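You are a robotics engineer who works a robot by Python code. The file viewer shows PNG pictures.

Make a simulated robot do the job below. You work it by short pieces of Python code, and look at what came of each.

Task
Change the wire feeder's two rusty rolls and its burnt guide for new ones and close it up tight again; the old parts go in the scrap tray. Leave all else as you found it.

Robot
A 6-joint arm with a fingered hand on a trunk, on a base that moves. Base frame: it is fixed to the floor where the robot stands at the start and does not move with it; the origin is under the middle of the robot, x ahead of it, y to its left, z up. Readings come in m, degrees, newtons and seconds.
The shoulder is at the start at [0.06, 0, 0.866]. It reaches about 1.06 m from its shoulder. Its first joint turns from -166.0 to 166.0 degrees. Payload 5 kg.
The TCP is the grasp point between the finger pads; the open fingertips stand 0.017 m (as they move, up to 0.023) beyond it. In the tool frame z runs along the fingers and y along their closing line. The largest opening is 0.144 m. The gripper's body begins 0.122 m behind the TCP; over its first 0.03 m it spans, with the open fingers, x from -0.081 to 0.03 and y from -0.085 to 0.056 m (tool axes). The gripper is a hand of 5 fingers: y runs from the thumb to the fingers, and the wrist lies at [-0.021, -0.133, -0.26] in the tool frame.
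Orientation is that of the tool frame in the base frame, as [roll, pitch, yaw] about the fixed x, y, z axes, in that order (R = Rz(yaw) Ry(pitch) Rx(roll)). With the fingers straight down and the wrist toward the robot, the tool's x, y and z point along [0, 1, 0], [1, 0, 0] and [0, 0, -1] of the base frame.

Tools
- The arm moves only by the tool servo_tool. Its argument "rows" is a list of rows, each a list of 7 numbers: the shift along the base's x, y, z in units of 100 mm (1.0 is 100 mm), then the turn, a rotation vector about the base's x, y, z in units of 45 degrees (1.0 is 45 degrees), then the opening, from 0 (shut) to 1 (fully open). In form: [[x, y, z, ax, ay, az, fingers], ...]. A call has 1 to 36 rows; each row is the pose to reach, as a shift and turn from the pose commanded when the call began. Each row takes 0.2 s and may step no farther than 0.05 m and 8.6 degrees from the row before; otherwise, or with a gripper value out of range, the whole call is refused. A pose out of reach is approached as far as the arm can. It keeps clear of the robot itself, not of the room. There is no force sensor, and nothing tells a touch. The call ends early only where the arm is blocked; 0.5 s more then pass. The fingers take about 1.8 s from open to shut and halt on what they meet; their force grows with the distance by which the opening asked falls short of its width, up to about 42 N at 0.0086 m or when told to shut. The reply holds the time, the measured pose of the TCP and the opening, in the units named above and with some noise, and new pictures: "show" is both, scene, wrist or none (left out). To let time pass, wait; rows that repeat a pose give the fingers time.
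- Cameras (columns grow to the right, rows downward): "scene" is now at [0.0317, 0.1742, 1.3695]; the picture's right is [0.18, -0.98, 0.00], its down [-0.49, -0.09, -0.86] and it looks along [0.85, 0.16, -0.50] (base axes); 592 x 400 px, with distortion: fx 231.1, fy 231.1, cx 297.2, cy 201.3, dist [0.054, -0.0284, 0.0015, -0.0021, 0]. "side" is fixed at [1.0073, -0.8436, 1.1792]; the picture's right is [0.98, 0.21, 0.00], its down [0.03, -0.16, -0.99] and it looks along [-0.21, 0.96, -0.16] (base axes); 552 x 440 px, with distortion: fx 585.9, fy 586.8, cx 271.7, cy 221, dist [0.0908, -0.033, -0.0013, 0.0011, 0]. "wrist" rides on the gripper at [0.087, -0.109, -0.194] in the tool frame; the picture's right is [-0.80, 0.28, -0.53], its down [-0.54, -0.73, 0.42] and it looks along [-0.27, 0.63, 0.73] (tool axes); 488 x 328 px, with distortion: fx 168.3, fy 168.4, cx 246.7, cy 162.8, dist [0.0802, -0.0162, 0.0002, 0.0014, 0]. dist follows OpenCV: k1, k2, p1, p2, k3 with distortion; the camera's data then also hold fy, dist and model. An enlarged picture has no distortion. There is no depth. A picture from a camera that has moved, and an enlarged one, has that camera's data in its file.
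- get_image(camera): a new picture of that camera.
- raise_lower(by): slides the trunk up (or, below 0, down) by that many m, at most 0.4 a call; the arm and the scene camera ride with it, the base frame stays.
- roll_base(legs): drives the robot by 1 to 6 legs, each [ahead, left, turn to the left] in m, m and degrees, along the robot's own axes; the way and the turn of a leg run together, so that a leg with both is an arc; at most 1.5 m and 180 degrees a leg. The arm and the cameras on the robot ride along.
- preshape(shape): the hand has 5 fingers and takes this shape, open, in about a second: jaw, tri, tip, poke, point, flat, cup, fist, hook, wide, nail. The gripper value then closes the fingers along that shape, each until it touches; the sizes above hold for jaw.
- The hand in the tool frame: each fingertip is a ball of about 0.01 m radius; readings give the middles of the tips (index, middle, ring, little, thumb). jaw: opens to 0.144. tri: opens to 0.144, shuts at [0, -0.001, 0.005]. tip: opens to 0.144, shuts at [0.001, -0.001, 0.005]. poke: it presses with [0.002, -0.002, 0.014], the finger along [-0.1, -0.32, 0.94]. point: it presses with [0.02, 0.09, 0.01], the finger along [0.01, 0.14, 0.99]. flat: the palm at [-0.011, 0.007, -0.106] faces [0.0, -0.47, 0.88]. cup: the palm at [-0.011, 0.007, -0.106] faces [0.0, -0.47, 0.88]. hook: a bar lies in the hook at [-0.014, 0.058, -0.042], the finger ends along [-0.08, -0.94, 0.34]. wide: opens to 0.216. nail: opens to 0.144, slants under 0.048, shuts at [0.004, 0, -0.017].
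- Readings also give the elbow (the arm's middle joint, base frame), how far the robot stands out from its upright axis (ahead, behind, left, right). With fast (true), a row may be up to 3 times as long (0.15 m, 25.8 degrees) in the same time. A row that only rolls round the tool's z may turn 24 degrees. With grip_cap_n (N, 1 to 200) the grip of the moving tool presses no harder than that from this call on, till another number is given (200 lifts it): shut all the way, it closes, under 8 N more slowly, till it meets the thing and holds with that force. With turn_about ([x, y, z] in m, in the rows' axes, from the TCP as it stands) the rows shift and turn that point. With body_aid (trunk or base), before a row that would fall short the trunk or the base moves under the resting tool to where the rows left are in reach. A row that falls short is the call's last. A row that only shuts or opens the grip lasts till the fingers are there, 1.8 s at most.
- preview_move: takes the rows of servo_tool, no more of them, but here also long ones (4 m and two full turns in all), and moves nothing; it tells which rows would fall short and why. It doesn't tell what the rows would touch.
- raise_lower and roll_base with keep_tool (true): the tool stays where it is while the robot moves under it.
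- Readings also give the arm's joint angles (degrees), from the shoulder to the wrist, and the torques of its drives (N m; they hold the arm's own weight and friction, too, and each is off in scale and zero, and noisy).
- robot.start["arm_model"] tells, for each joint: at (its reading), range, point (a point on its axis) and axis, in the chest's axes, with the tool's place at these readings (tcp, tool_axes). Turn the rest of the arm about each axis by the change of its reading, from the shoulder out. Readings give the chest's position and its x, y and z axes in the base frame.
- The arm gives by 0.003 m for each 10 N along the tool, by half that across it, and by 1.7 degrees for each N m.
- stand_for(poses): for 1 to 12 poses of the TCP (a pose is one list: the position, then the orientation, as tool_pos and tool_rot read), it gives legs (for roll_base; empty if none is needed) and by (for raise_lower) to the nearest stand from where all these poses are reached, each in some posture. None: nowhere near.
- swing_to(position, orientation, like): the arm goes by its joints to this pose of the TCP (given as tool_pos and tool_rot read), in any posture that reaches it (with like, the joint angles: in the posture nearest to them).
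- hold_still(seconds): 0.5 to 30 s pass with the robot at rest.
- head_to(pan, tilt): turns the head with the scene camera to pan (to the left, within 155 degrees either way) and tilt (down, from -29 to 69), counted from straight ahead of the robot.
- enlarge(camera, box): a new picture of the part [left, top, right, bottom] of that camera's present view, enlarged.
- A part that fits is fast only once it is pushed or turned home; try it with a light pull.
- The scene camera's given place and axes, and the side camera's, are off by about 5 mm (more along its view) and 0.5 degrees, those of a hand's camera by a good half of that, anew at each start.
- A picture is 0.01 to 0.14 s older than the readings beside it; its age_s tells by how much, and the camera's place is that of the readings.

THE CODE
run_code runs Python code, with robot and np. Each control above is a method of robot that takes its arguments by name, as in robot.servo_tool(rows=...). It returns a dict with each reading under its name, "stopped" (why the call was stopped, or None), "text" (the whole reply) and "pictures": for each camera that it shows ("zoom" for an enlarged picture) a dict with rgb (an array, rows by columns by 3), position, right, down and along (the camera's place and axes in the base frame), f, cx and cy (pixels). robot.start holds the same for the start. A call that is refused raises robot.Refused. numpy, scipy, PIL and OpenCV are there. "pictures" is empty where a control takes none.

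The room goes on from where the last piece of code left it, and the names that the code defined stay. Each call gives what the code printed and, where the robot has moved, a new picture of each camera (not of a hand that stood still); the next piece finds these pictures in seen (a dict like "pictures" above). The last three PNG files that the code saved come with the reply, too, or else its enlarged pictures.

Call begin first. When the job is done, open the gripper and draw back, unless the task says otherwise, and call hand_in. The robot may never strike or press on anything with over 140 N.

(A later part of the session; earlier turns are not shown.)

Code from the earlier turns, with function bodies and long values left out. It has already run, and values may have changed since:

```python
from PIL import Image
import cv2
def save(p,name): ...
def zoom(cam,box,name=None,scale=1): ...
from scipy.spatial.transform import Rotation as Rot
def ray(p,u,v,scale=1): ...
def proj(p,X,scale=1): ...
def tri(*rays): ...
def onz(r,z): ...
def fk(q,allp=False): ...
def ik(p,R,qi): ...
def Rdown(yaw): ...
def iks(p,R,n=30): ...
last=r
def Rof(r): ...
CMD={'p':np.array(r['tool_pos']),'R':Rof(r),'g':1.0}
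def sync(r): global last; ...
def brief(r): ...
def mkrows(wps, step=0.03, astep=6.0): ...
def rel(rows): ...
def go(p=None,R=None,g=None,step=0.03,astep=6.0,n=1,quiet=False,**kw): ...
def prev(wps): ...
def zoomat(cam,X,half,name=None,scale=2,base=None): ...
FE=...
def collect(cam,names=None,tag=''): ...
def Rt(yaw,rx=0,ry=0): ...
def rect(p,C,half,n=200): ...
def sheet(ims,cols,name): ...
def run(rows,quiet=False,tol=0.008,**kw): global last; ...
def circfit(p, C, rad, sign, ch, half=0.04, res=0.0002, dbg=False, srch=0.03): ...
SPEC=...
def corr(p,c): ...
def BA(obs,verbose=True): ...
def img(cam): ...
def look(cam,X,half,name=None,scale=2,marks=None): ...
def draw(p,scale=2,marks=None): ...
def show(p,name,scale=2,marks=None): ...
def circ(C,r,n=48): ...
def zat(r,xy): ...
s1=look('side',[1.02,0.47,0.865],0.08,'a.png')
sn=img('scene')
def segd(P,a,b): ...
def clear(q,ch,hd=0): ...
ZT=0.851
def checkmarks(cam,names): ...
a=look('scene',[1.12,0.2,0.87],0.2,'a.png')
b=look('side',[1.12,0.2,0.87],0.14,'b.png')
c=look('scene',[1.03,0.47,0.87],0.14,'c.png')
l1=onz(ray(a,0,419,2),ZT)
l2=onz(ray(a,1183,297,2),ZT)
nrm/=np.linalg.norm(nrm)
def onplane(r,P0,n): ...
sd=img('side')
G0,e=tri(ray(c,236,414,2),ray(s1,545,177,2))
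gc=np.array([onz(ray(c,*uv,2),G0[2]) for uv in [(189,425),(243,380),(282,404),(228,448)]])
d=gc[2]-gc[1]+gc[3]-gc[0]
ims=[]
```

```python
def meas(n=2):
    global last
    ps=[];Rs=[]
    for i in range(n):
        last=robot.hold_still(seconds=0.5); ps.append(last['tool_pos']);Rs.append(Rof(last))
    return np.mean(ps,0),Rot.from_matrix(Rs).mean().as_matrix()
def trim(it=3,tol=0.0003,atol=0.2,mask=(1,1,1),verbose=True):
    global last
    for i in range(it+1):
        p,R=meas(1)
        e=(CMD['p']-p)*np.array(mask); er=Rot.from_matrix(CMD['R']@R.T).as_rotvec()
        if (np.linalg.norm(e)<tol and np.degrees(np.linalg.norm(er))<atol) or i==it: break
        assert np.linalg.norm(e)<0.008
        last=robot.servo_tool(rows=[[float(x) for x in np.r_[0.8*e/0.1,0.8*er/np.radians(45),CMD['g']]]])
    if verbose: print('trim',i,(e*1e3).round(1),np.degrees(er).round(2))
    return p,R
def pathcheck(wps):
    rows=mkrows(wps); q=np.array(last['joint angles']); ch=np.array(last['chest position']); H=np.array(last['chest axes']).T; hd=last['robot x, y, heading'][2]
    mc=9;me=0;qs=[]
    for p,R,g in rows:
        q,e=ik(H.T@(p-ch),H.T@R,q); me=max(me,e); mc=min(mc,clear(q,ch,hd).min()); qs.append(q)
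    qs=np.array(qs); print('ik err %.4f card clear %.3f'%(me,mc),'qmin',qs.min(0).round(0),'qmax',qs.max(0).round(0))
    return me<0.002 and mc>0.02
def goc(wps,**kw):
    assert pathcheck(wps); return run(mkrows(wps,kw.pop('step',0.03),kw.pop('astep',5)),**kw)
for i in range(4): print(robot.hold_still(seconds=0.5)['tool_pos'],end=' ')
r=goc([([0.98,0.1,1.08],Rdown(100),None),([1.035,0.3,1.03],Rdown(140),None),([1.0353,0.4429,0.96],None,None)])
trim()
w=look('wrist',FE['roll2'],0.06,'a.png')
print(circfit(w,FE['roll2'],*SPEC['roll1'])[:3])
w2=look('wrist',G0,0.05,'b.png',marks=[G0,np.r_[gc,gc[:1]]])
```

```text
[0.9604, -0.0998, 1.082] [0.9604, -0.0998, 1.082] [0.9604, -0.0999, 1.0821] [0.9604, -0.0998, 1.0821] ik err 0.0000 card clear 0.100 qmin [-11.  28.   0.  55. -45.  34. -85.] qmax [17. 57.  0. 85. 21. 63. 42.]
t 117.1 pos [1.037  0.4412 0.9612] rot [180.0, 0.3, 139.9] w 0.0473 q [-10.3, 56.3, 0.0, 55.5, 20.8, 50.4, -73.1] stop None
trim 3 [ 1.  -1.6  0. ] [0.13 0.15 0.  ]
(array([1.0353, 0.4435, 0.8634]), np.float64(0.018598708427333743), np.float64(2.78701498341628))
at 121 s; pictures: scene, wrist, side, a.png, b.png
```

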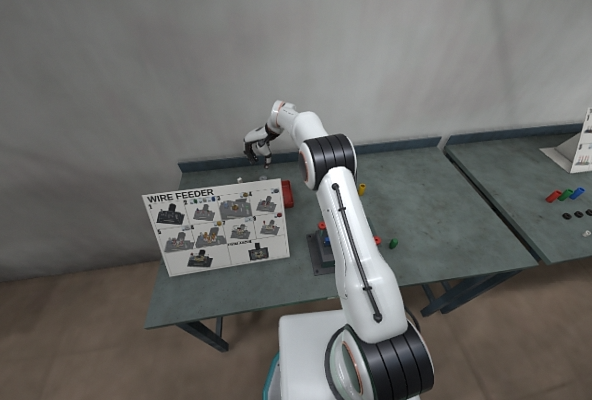

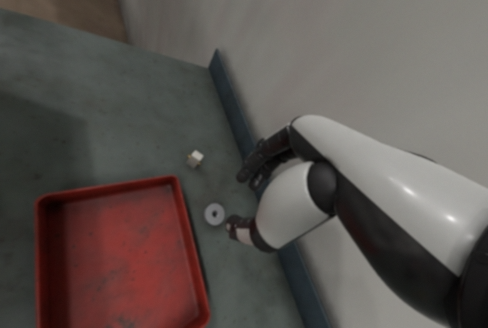

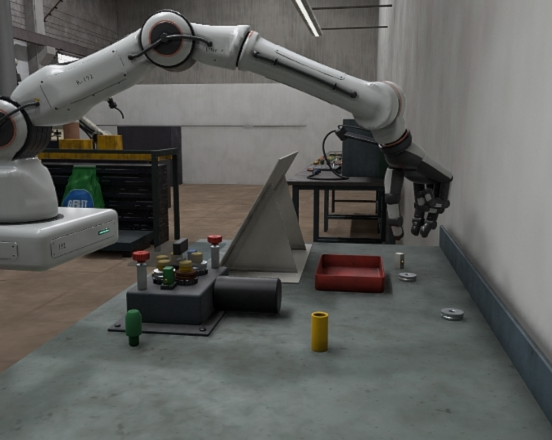

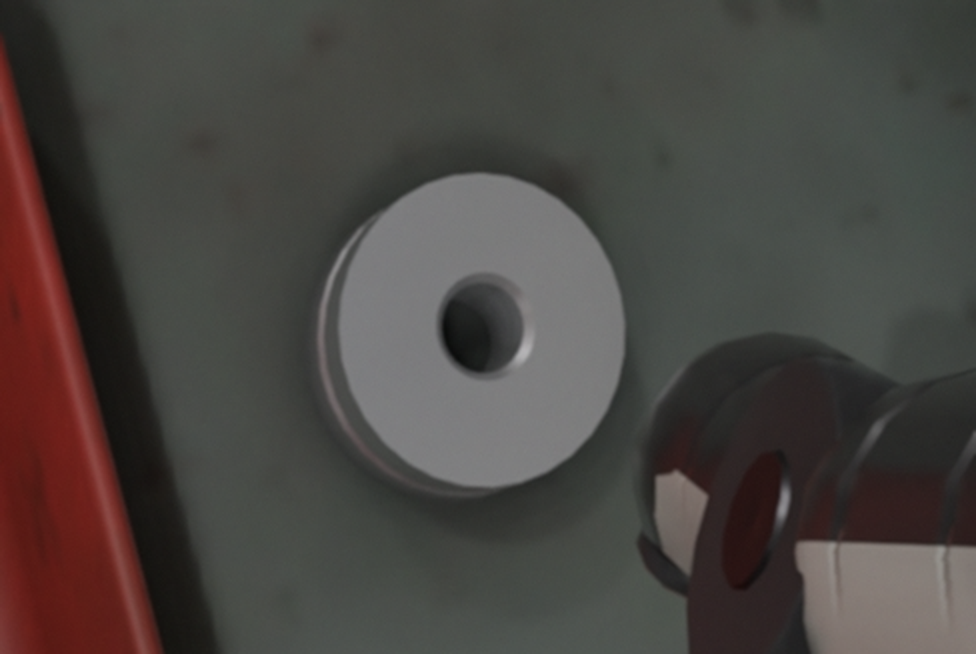

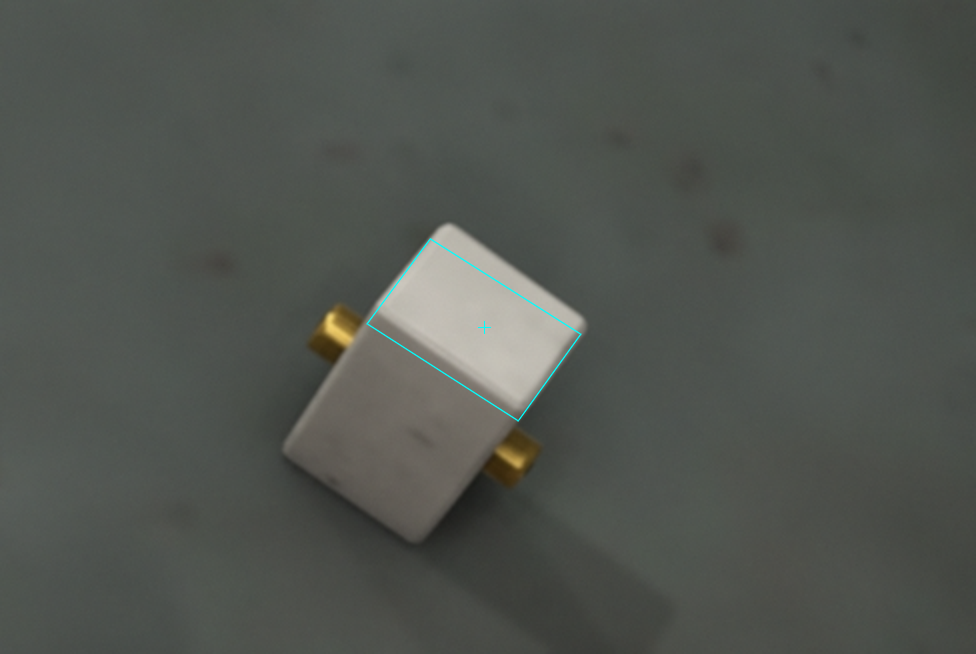

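```python
def step_(d,n=1):
    global last
    last=robot.servo_tool(rows=[[float(x) for x in np.r_[np.array(d)/100,0,0,0,CMD['g']]]]*n); a=(np.array(last['tool_pos'])-CMD['p'])*1e3
    last=robot.hold_still(seconds=1.0); print(d,a.round(1),((np.array(last['tool_pos'])-CMD['p'])*1e3).round(1),last['tool_rot'],last['clock'])
step_([0,0,0])
for i in range(6): step_([0,-0.5,0])
for i in range(6): step_([0,0.5,0])
for i in range(4): step_([0.5,0,0])
for i in range(4): step_([-0.5,0,0])
for i in range(3): step_([0,0,-0.5])
for i in range(3): step_([0,0,0.5])
```

```text
[0, 0, 0] [-1.   1.6  0.1] [-1.   1.6  0. ] [-180.0, 0.2, 140.0] 121.8
[0, -0.5, 0] [-1.   1.6  0. ] [-1.   1.6  0.1] [-180.0, 0.2, 140.0] 123.1
[0, -0.5, 0] [-0.2 -0.3 -1.6] [-0.2 -0.3 -1.5] [-180.0, 0.2, 140.0] 124.5
[0, -0.5, 0] [-0.2 -0.3 -1.5] [-0.2 -0.3 -1.5] [-180.0, 0.2, 140.0] 125.8
[0, -0.5, 0] [-0.2 -0.3 -1.5] [-0.2 -0.3 -1.5] [-180.0, 0.2, 140.0] 127.1
[0, -0.5, 0] [ 0.2 -0.8 -1.3] [ 0.2 -0.8 -1.2] [-180.0, 0.2, 140.0] 128.8
[0, -0.5, 0] [ 0.2 -0.8 -1.2] [ 0.6 -2.1 -0.7] [-180.0, 0.2, 140.0] 130.0
[0, 0.5, 0] [ 0.3 -0.4 -1.9] [ 0.3 -0.4 -1.8] [-180.0, 0.2, 140.0] 131.4
[0, 0.5, 0] [ 0.3 -0.4 -1.8] [ 0.3 -0.4 -1.8] [-180.0, 0.2, 140.0] 132.7
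[0, 0.5, 0] [ 0.3 -0.4 -1.8] [ 0.3 -0.4 -1.8] [-180.0, 0.2, 140.0] 134.0
[0, 0.5, 0] [-0.2 -0.3 -1. ] [-0.2 -0.3 -0.9] [-180.0, 0.2, 140.0] 135.4
[0, 0.5, 0] [ 1.2  0.4 -0.2] [ 1.2  0.4 -0.2] [-180.0, 0.2, 140.0] 136.8
[0, 0.5, 0] [ 0.5  1.8 -0.8] [ 0.5  1.8 -0.8] [-180.0, 0.2, 140.0] 138.3
[0.5, 0, 0] [ 0.5  1.8 -0.8] [ 0.5  1.8 -0.8] [-180.0, 0.2, 140.0] 139.6
[0.5, 0, 0] [ 0.5  1.8 -0.8] [ 0.5  1.8 -0.8] [-180.0, 0.2, 140.0] 140.9
[0.5, 0, 0] [ 2.2  0.9 -1.9] [ 2.2  0.8 -1.9] [-180.0, 0.2, 140.0] 142.3
[0.5, 0, 0] [ 2.2  0.8 -1.9] [ 2.2  0.8 -1.9] [-180.0, 0.2, 140.0] 143.6
[-0.5, 0, 0] [ 2.2  0.8 -1.9] [ 2.2  0.8 -1.9] [-180.0, 0.2, 140.0] 144.9
[-0.5, 0, 0] [ 2.2  0.8 -1.9] [ 2.2  0.8 -1.9] [-180.0, 0.2, 140.0] 146.2
[-0.5, 0, 0] [0.5 1.3 0.2] [0.6 1.2 0.1] [-180.0, 0.2, 140.0] 147.9
[-0.5, 0, 0] [-0.3  0.9 -0.3] [-0.3  1.  -0.2] [-180.0, 0.2, 140.0] 149.3
[0, 0, -0.5] [-0.3  1.  -0.3] [-0.2  1.1 -0.5] [-180.0, 0.2, 140.0] 150.7
[0, 0, -0.5] [-0.2  1.1 -0.6] [ 0.5  0.1 -1.7] [-180.0, 0.2, 140.0] 152.0
[0, 0, -0.5] [ 0.5  1.9 -1.9] [ 0.4  1.8 -1.8] [-180.0, 0.2, 140.0] 153.5
[0, 0, 0.5] [ 0.7  1.5 -3.6] [ 0.7  1.5 -3.5] [-180.0, 0.2, 140.0] 154.9
[0, 0, 0.5] [ 0.7  1.5 -3.6] [ 0.7  1.5 -3.5] [-180.0, 0.2, 140.0] 156.2
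[0, 0, 0.5] [-0.4  1.6 -1.5] [-0.3  1.6 -1.4] [-180.0, 0.2, 140.0] 157.6
at 158 s; pictures: scene, wrist, side
```

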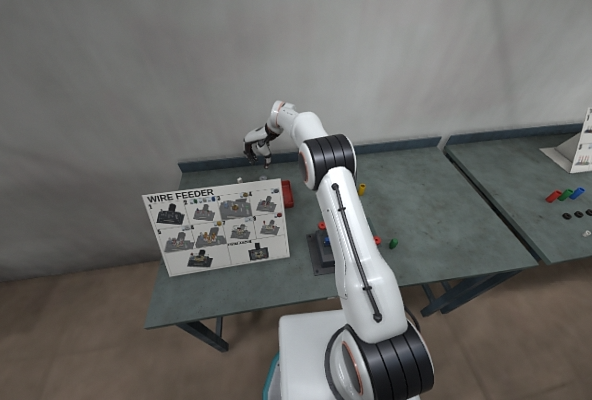

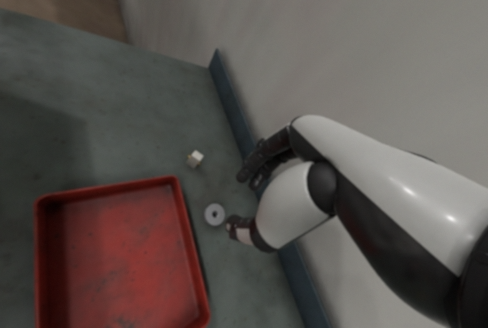

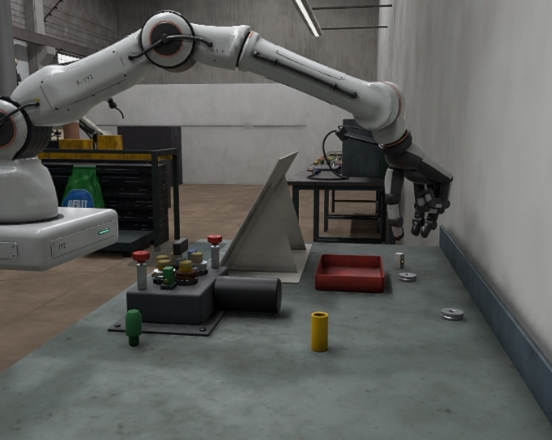

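```python
base=img('side'); u,v=proj(base,CMD['p']+[0,0,0.12])[0]; box=[u-46,v-36,u+46,v+36]
def grab(): return zoom('side',box)
p0=grab(); g0=cv2.cvtColor(p0['rgb'],cv2.COLOR_RGB2GRAY).astype(np.float32)
Image.fromarray(p0['rgb']).save('a.png')
def tmatch(g0,g1,rc):
    x0,y0,x1,y1=rc; res=cv2.matchTemplate(g1,g0[y0:y1,x0:x1],cv2.TM_CCOEFF_NORMED); j,i=np.unravel_index(res.argmax(),res.shape)
    f=lambda a,b,c:0.5*(a-c)/(a-2*b+c)
    return np.array([i+f(*res[j,i-1:i+2])-x0,j+f(*res[j-1:j+2,i])-y0])
mmpx=(CMD['p']-base['position'])@base['along']/p0['f']*1e3
w0=img('wrist')['position']; t0=np.array(last['tool_pos']); cum=np.zeros(3)
for d in [[0.5,0,0]]*5+[[-0.5,0,0]]*5+[[0,0,0.5]]*4+[[0,0,-0.5]]*4:
    last=robot.servo_tool(rows=[[float(x) for x in np.r_[np.array(d)/100,0,0,0,CMD['g']]]]); last=robot.hold_still(seconds=0.5); cum+=d
    g1=cv2.cvtColor(grab()['rgb'],cv2.COLOR_RGB2GRAY).astype(np.float32)
    s=tmatch(g0,g1,(200,180,380,340))*mmpx
    print(cum,'read',((np.array(last['tool_pos'])-t0)*1e3).round(1),'wcam',((img('wrist')['position']-w0)*1e3).round(1),'seen x,z',(s*[1,-1]).round(2))
Image.fromarray(p0['rgb']).save('a.png')
```

```text
[0.5 0.  0. ] read [ 0.   0.  -0.1] wcam [ 0.  -0.1  0. ] seen x,z [ 0.   -0.01]
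[1. 0. 0.] read [0.7 0.4 1.7] wcam [ 0.7 -1.1  0.5] seen x,z [1.07 0.65]
[1.5 0.  0. ] read [ 1.  -1.4 -0.1] wcam [ 0.8 -1.1  0.2] seen x,z [1.14 0.38]
[2. 0. 0.] read [2.2 0.7 1. ] wcam [ 2.4 -2.2  0.5] seen x,z [2.22 0.05]
[2.5 0.  0. ] read [ 3.7 -0.2 -0.5] wcam [ 3.3 -1.6  0.2] seen x,z [ 3.27 -0.35]
[2. 0. 0.] read [ 2.8 -0.8  0.8] wcam [ 2.9 -1.5  0.6] seen x,z [2.37 0.4 ]
[1.5 0.  0. ] read [2.9 0.2 0.9] wcam [ 3.  -1.4  0.3] seen x,z [2.43 0.11]
[1. 0. 0.] read [ 1.7 -0.3  1.1] wcam [ 2.4 -1.7 -0.1] seen x,z [1.51 0.74]
[0.5 0.  0. ] read [1.3 0.7 1.2] wcam [ 1.9 -2.4  0.7] seen x,z [0.88 0.02]
[0. 0. 0.] read [ 0.3 -1.2  0.6] wcam [ 1.7 -1.9  0.2] seen x,z [-0.06  0.69]
[0.  0.  0.5] read [ 0.3 -1.2  0.6] wcam [ 1.7 -2.   0.2] seen x,z [-0.03  0.7 ]
[0. 0. 1.] read [ 0.5 -0.6  1. ] wcam [ 1.2 -1.5  2.3] seen x,z [0.04 1.48]
[0.  0.  1.5] read [1.7 0.6 1.8] wcam [ 0.8 -1.3  1.2] seen x,z [0.13 2.27]
[0. 0. 2.] read [0.7 0.1 3. ] wcam [ 0.  -1.1  2.7] seen x,z [0.23 2.92]
[0.  0.  1.5] read [ 0.2 -0.2  2.7] wcam [ 0.1 -1.5  2.7] seen x,z [-0.32  2.33]
[0. 0. 1.] read [ 0.2 -0.2  2.7] wcam [ 0.1 -1.5  2.7] seen x,z [-0.32  2.34]
[0.  0.  0.5] read [-1.   0.   1.2] wcam [-0.7 -0.9  0.7] seen x,z [-0.29  1.03]
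[0. 0. 0.] read [-1.   0.   1.2] wcam [-0.7 -0.9  0.7] seen x,z [-0.29  1.04]
at 175 s; pictures: scene, wrist, side, a.png
```

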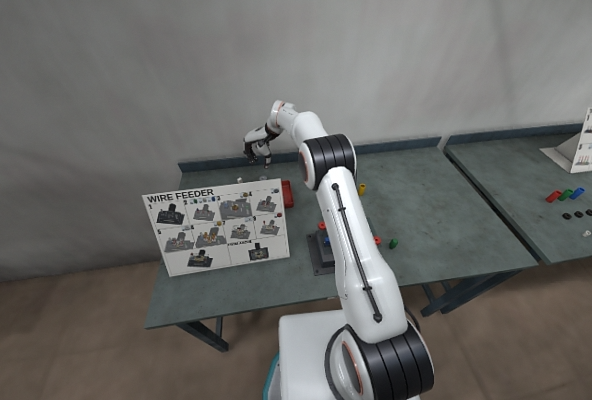

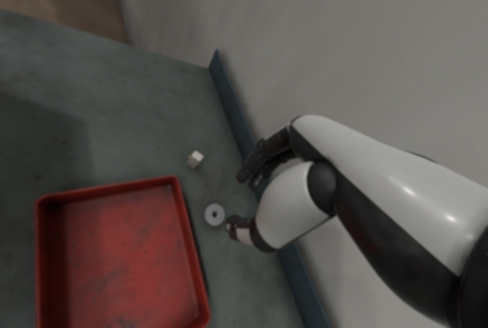

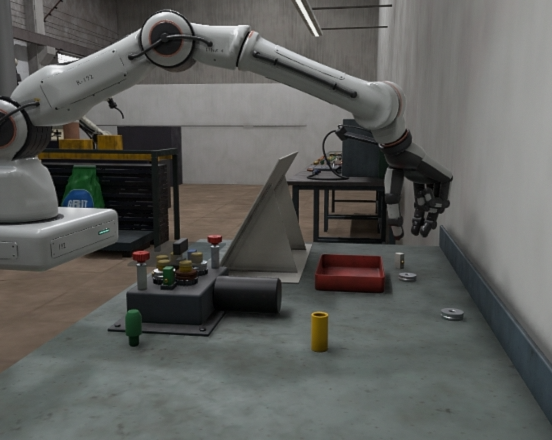

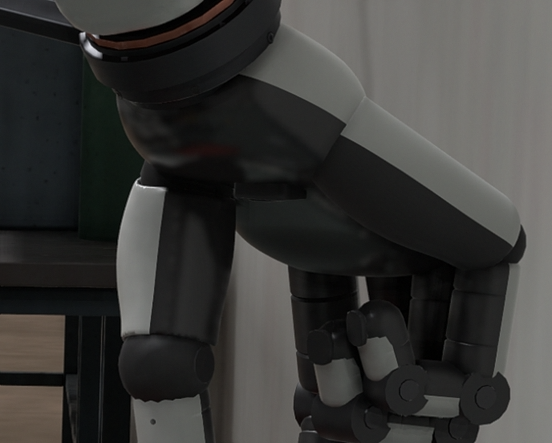

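```python
def raw(d,rv=(0,0,0),**kw):
    global last
    last=robot.servo_tool(rows=[[float(x) for x in np.r_[np.array(d)/0.1,np.array(rv)/np.radians(45),CMD['g']]]],**kw); return last
def trim(n=6,amp=0.002,apply=True):
    es=[];ers=[];z=0
    for i in range(n):
        dz=amp if i%2==0 else -amp; z+=dz
        r=raw([0,0,dz]); es.append(CMD['p']+[0,0,z]-np.array(r['tool_pos'])); ers.append(Rot.from_matrix(CMD['R']@Rof(r).T).as_rotvec())
    e=np.mean(es,0);er=np.mean(ers,0); assert abs(z)<1e-9 and np.linalg.norm(e)<0.008
    print('trim',(e*1e3).round(1),np.degrees(er).round(2))
    if apply: raw(e,er)
def Rg(yaw,tilt=0): return Rdown(yaw)@Rot.from_euler('x',tilt,degrees=True).as_matrix()
R=Rg(148,-2.5); print('thumb z',(R@[0,-0.03,0.0036])[2],'finger z',(R@[0,0.03,0.006])[2])
FE['roll2']=np.array([1.0353,0.4432,0.863])
def tcp_for(C,R,off): return np.array(C)-R@np.array(off)
pg=tcp_for([*FE['roll2'][:2],0.8618],R,[0,0.0014,0.0048]);print(pg)
goc([(pg+[0,0,0.025],R,None)]); trim()
def views(X,half=0.05,marks=None,cams=('side','wrist','scene')):
    out={}
    for c,nm in zip(cams,('a.png','b.png','c.png')): out[c]=look(c,X,half,nm,marks=marks)
    return out
V=views(FE['roll2']+[0,0,0.015],0.07,cams=('side','wrist'))
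```

```text
thumb z -0.004905155218654772 finger z -0.004685707708531064
[1.0344 0.4418 0.8665]
ik err 0.0000 card clear 0.080 qmin [-10.  58.   0.  53.  24.  50. -90.] qmax [ -9.  63.   0.  55.  30.  51. -79.]
t 175.6 pos [1.0354 0.4414 0.8898] rot [177.8, 0.2, 147.9] w 0.0473 q [-8.8, 63.9, 0.0, 52.7, 29.9, 51.4, -89.9] stop None
trim [ 0.1 -0.4  1.8] [ 0.31 -0.04  0.03]
at 180 s; pictures: scene, wrist, side, a.png, b.png
```

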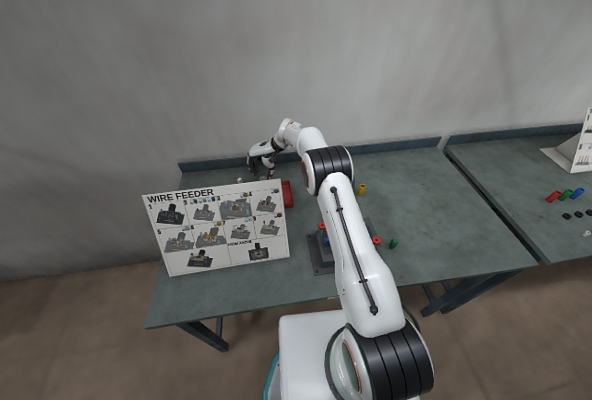

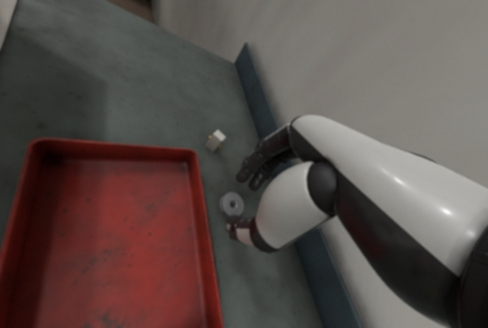

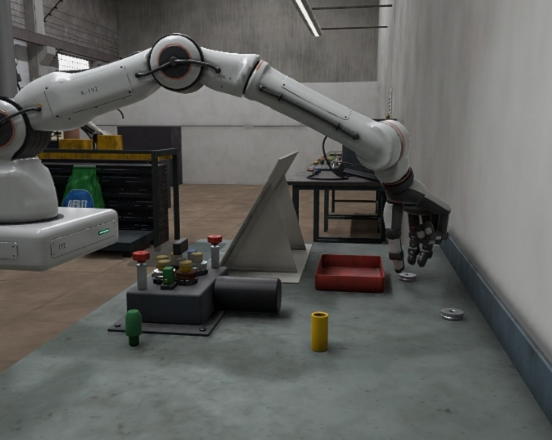

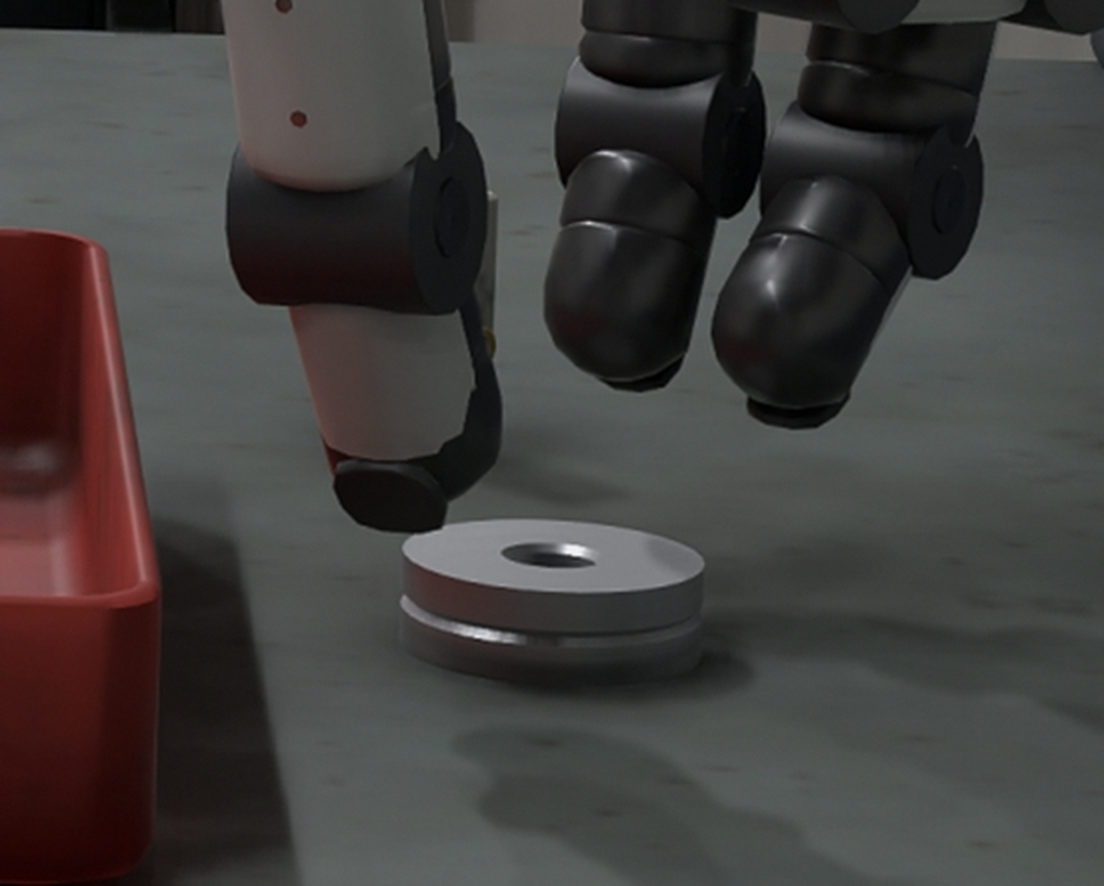

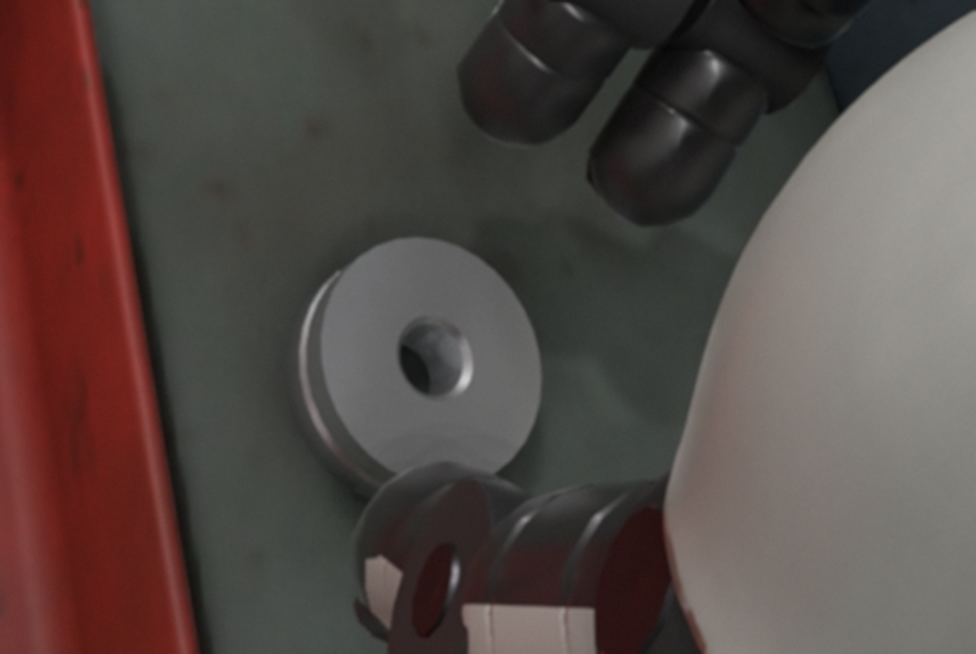

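```python
def tips_world(r=None,p=None,R=None):
    r=r or last; p=CMD['p'] if p is None else p; R=CMD['R'] if R is None else R
    return np.array(r['fingertips'])@R.T+p
T=tips_world();print(T[[0,1,4]])
for k,(a_,b_) in {'index':((622,305),(521,82)),'middle':((785,335),(653,160)),'thumb':((418,428),(432,538))}.items(): print(k,*tri(ray(V['side'],*a_,2),ray(V['wrist'],*b_,2)))
print('mm/px',(CMD['p']-V['side']['position'])@V['side']['along']/V['side']['f']/2*1e3)
print(zat(ray(V['side'],640,391,2),T[0]+[0.002,0.004,0]),zat(ray(V['side'],797,428,2),T[1]+[0.002,0.004,0]),zat(ray(V['side'],395,532,2),T[4]-[0.002,0.003,0]))
def ballmarks(p,T=None,idx=(0,1,4)):
    T=tips_world() if T is None else T; out=[];t=np.linspace(0,2*np.pi,40)
    for i in idx:
        d=T[i]-p['position'];d/=np.linalg.norm(d);e1=np.cross(d,[0,0,1]);e1/=np.linalg.norm(e1);e2=np.cross(d,e1)
        out.append(T[i]+(0.0108 if i==4 else 0.0095)*(np.outer(np.cos(t),e1)+np.outer(np.sin(t),e2)))
    return out
show(V['side'],'a.png',2,ballmarks(V['side'])+[circ(FE['roll2'],0.0183),circ(FE['roll2']-[0,0,0.012],0.0183)])
```

```text
[[1.042  0.4773 0.8872]
 [1.0626 0.4649 0.8883]
 [1.016  0.4129 0.8855]]
index [1.0433 0.4779 0.888 ] [0.0005, 0.0005]
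middle [1.0637 0.4652 0.8884] [0.0002, 0.0002]
thumb [1.0175 0.4156 0.885 ] [0.001, 0.001]
mm/px 0.12512624296855368
(np.float64(0.87642532607123), -0.0024407961491490476) (np.float64(0.8754342186227055), -0.0010494071751859188) (np.float64(0.873660594688702), -0.0018190982209310808)
at 180 s; pictures: a.png
```

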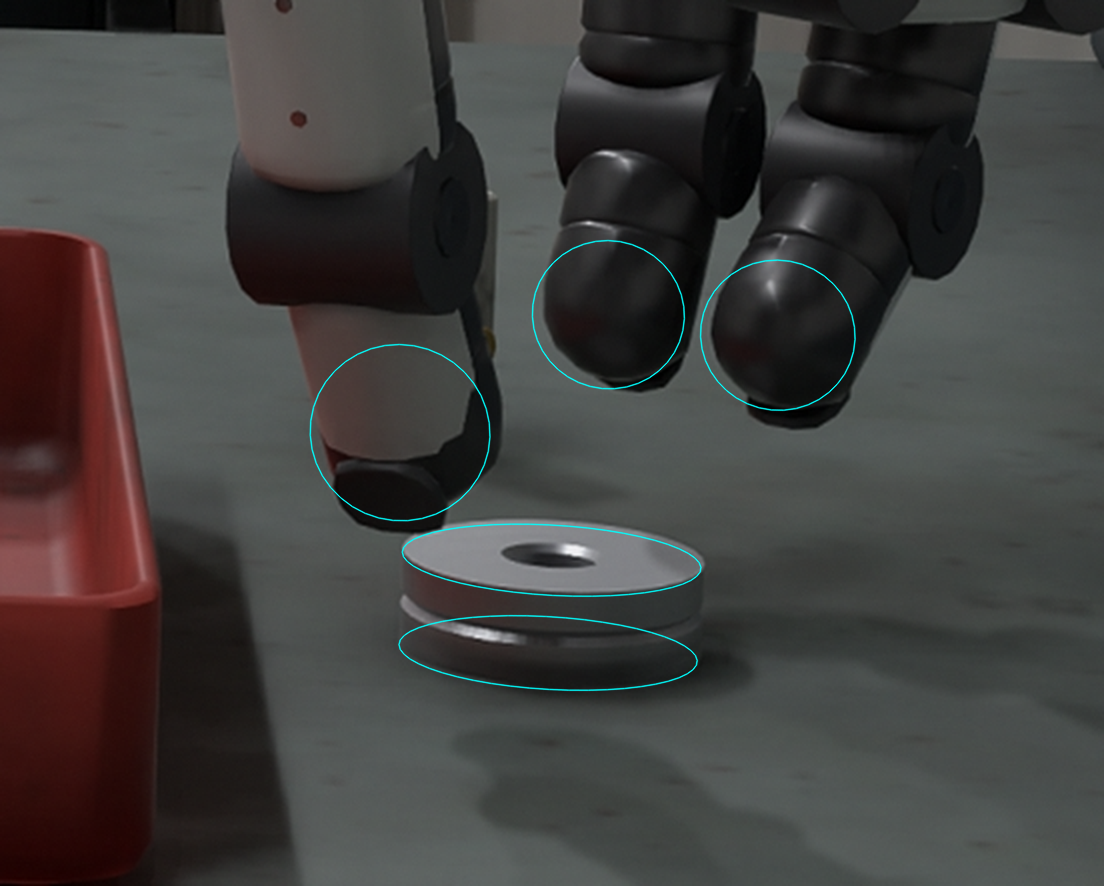

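```python
R=Rg(148,0)
pg=np.array([1.0344-0.001,0.4418,0.8675])
go(pg+[0,0,0.02],R); go(pg,step=0.005)
V=views(FE['roll2']+[0,0,0.01],0.06,cams=('side','wrist'))
print(last['joint torques'],last['fingertips'])
```

```text
t 180.2 pos [1.0335 0.4415 0.8873] rot [179.8, -0.1, 148.0] w 0.0473 q [-9.3, 65.1, 0.0, 50.2, 25.7, 53.1, -86.4] stop None
t 181.3 pos [1.0345 0.443  0.8673] rot [179.8, 0.0, 148.0] w 0.0473 q [-9.3, 67.0, 0.0, 49.5, 26.8, 52.0, -87.3] stop None
[-0.75, -39.83, 0.47, -15.8, 1.53, -0.05, 0.17] [[0.0124, 0.0338, 0.0058], [-0.0117, 0.0343, 0.0047], [-0.0355, -0.0099, -0.0795], [-0.0517, -0.0105, -0.0877], [0.0003, -0.0345, 0.0045]]
at 181 s; pictures: scene, wrist, side, a.png, b.png
```

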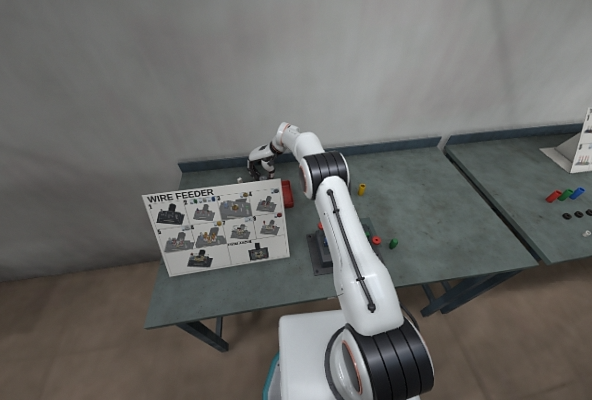

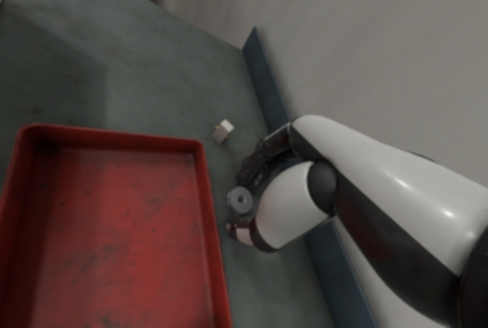

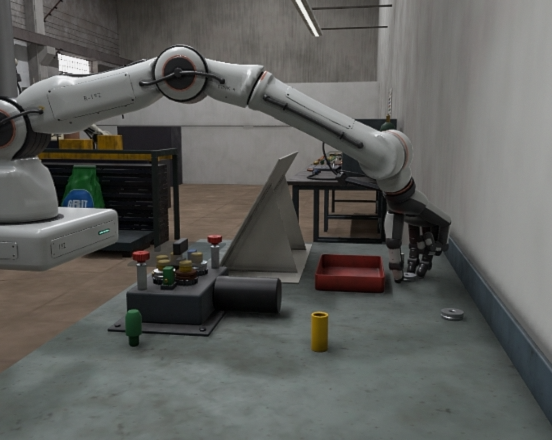

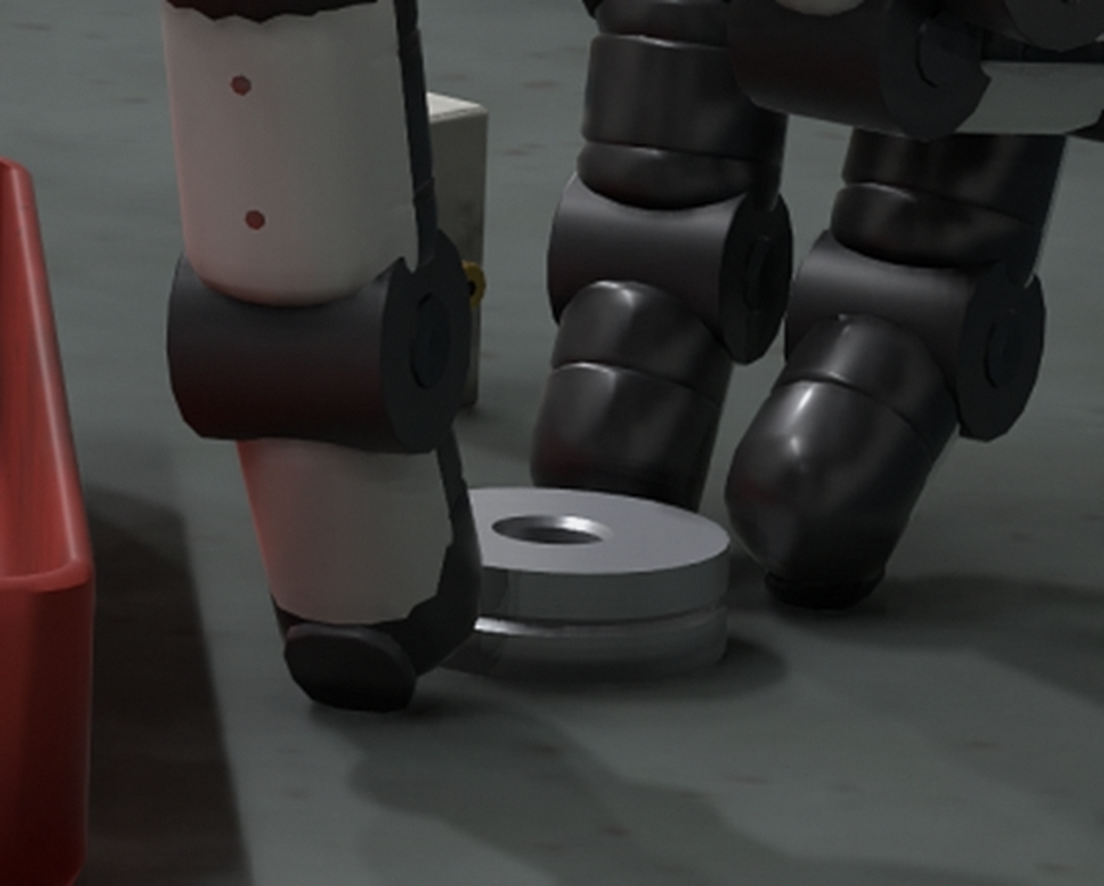

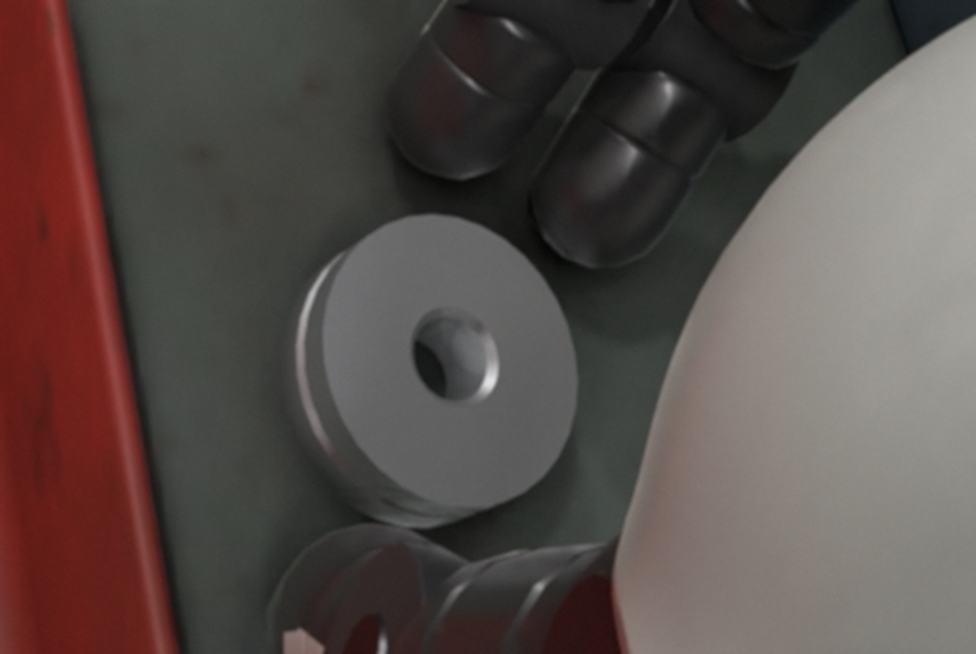

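```python
go(pg-[0,0,0.0007])
r=go(g=0.0,grip_cap_n=7); r=go(n=3); print(r['fingertips'],r['text'])
V0=look('side',FE['roll2']+[0,0,0.01],0.06,'c.png')
r=go(pg+[0,0,0.012],step=0.004); print(r['fingertips'])
V=views(FE['roll2']+[0,0,0.015],0.06,cams=('side','wrist'))
```

```text
t 181.5 pos [1.0344 0.443  0.8672] rot [179.7, 0.0, 148.0] w 0.0473 q [-9.3, 66.9, 0.0, 49.6, 26.9, 51.9, -87.3] stop None
t 182.8 pos [1.0343 0.4428 0.8671] rot [179.8, 0.0, 148.0] w 0.0304 q [-9.3, 67.0, 0.0, 49.5, 26.8, 52.0, -87.2] stop None
t 183.9 pos [1.0343 0.4428 0.8671] rot [179.8, 0.0, 148.0] w 0.0304 q [-9.3, 67.0, 0.0, 49.5, 26.8, 52.0, -87.3] stop None
[[0.0137, 0.023, 0.0052], [-0.0117, 0.0236, 0.0047], [-0.036, -0.0077, -0.0916], [-0.0525, -0.0082, -0.0996], [0.0, -0.0278, 0.0041]] clock: 183.9
tool_pos: [1.0343, 0.4428, 0.8671]
tool_rot: [179.8, 0.0, 148.0]
grip_width: 0.0304
shape: tri
fingertips: [[0.0137, 0.023, 0.0052], [-0.0117, 0.0236, 0.0047], [-0.036, -0.0077, -0.0916], [-0.0525, -0.0082, -0.0996], [0.0, -0.0278, 0.0041]]
joint angles: [-9.3, 67.0, 0.0, 49.5, 26.8, 52.0, -87.3]
joint torques: [-1.14, -38.96, 0.13, -15.48, 1.42, 0.01, 0.26]
elbow: [0.6021, 0.2559, 1.2772]
joints allow a turn about the tool's z of: [30.0, -10.0]
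trunk travel left (down, up): [-0.584, 0.006]
robot x, y, heading: [0.2008, 0.1973, 0.2]
stands out: [0.923, 0.319, 0.319, 0.319]
chest position: [0.2061, 0.1996, 1.1733]
chest axes: [[1.0, -0.0002, -0.0019], [0.0002, 1.0, -0.0009], [0.0019, 0.0009, 1.0]]
head pan, tilt: [-5.1, 49.9]
t 185.1 pos [1.0342 0.4426 0.8796] rot [179.7, 0.0, 148.0] w 0.0291 q [-9.3, 65.7, 0.0, 50.0, 26.3, 52.6, -86.8] stop None
[[0.0129, 0.0218, 0.0064], [-0.0117, 0.0236, 0.0047], [-0.0353, -0.0066, -0.0928], [-0.0525, -0.0082, -0.0996], [0.0, -0.0278, 0.0041]]
at 185 s; pictures: scene, wrist, side, c.png, a.png, b.png
```

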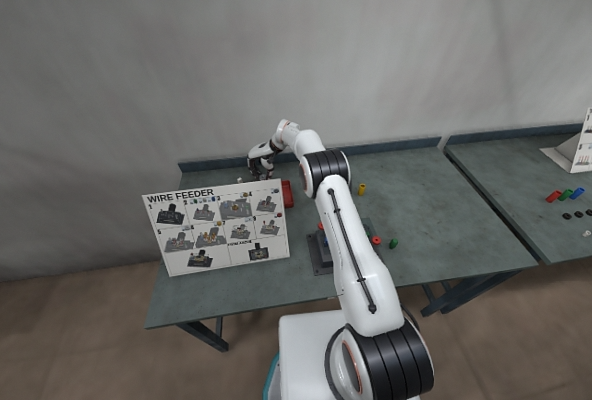

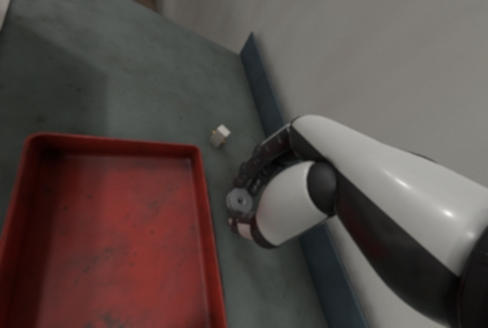

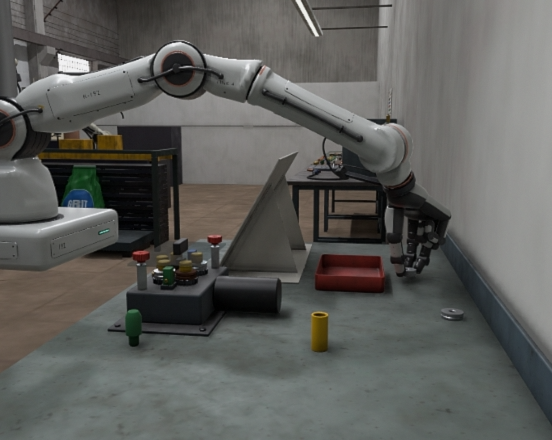

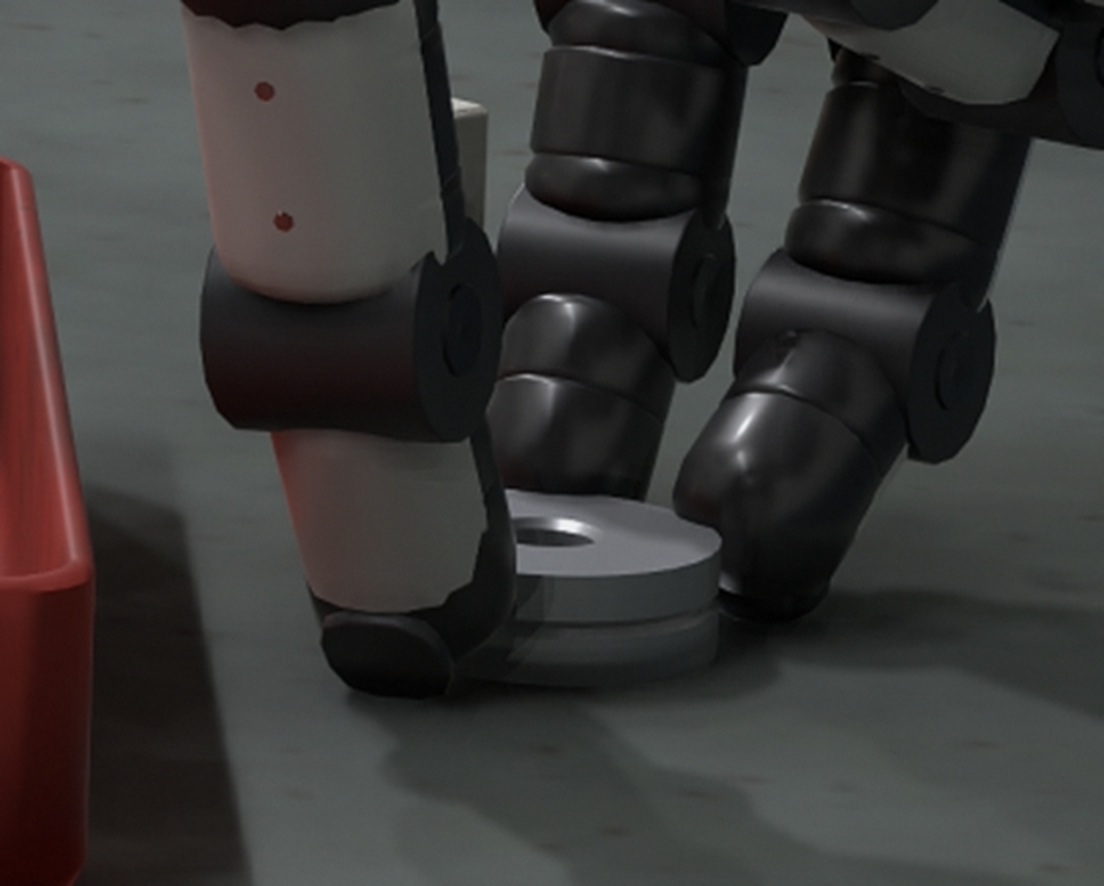

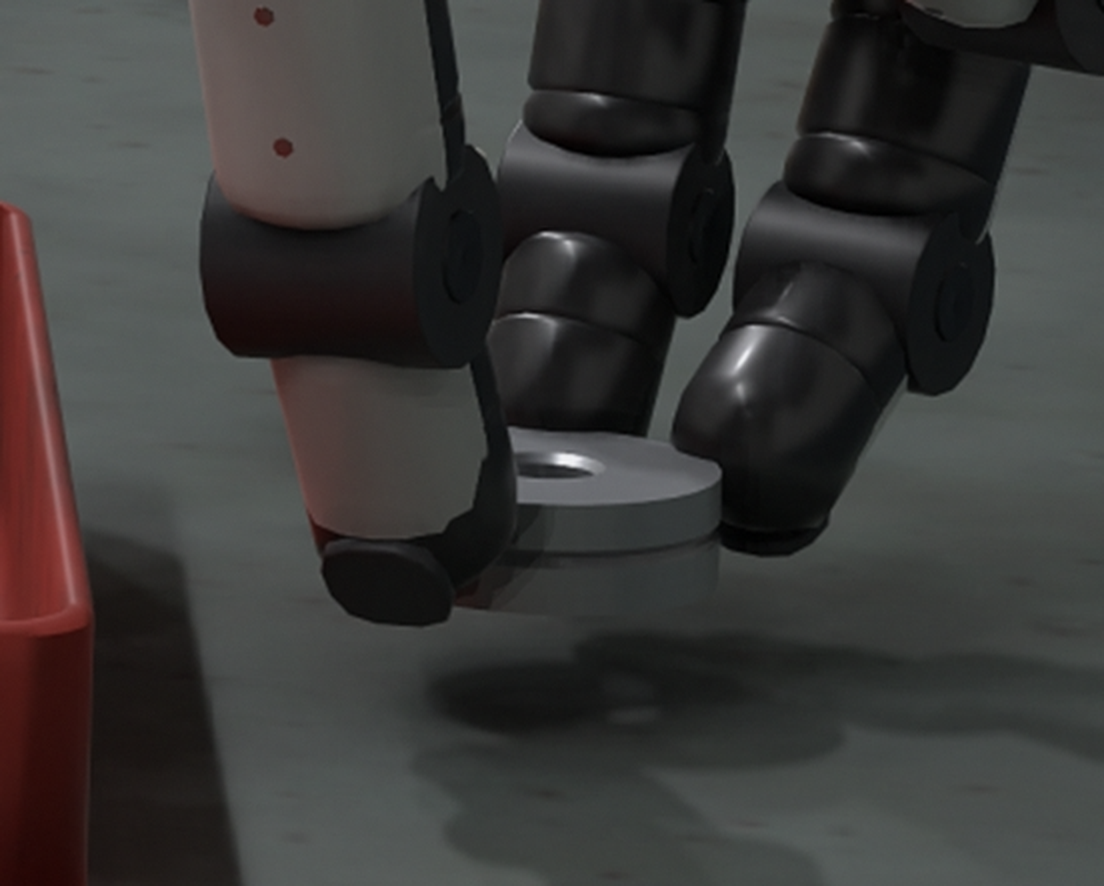

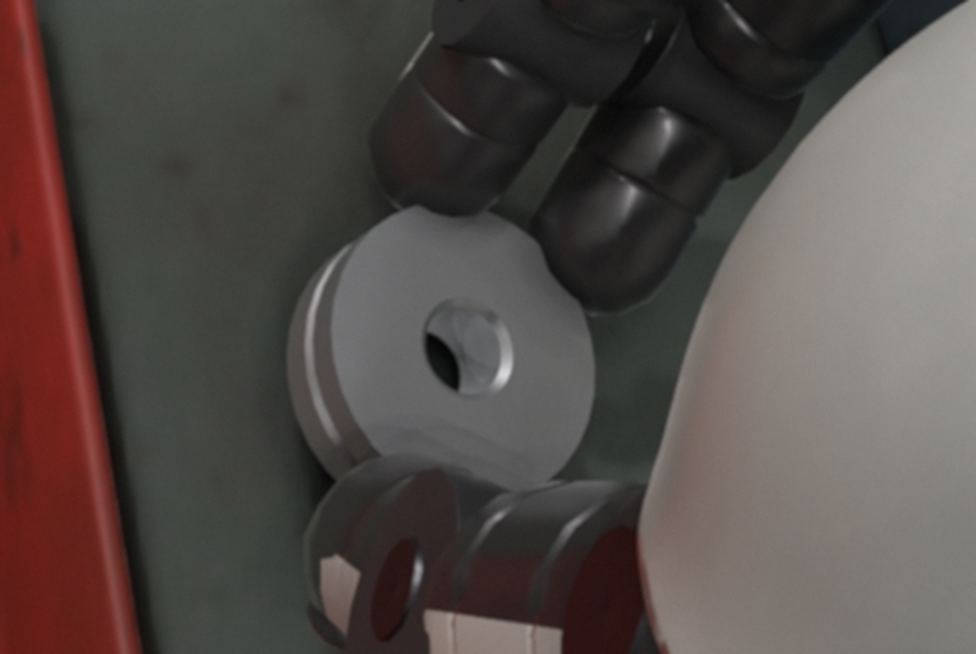

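```python
goc([([1.0335,0.4418,0.95],None,None)],step=0.012)
goc([([1.02,0.25,0.97],Rdown(120),None),([0.98,-0.1,0.97],Rdown(80),None),([0.79,-0.16,0.95],Rdown(70),None),([0.79,-0.16,0.885],None,None)],step=0.02,astep=4)
trim()
V=views(CMD['p'],0.06,cams=('side','wrist'))
```

```text
ik err 0.0000 card clear 0.086 qmin [ -9.  60.   0.  50.  21.  54. -85.] qmax [ -9.  63.   0.  51.  24.  58. -83.]
t 186.8 pos [1.0347 0.4413 0.9512] rot [179.7, 0.0, 148.0] w 0.0291 q [-9.2, 59.9, 0.0, 50.4, 21.6, 57.7, -83.8] stop None
ik err 0.0000 card clear 0.088 qmin [ -8.  27.   0.  56.  16.  14. -97.] qmax [ 40.  57.   0. 108.  74.  54. -43.]
t 196.9 pos [ 0.7884 -0.16    0.8868] rot [-179.8, -0.1, 70.5] w 0.0269 q [40.4, 33.9, 0.0, 107.8, 72.1, 15.0, -96.2] stop None
trim [ 0.9 -0.7 -1.4] [-0.19 -0.18 -0.5 ]
at 201 s; pictures: scene, wrist, side, a.png, b.png
```

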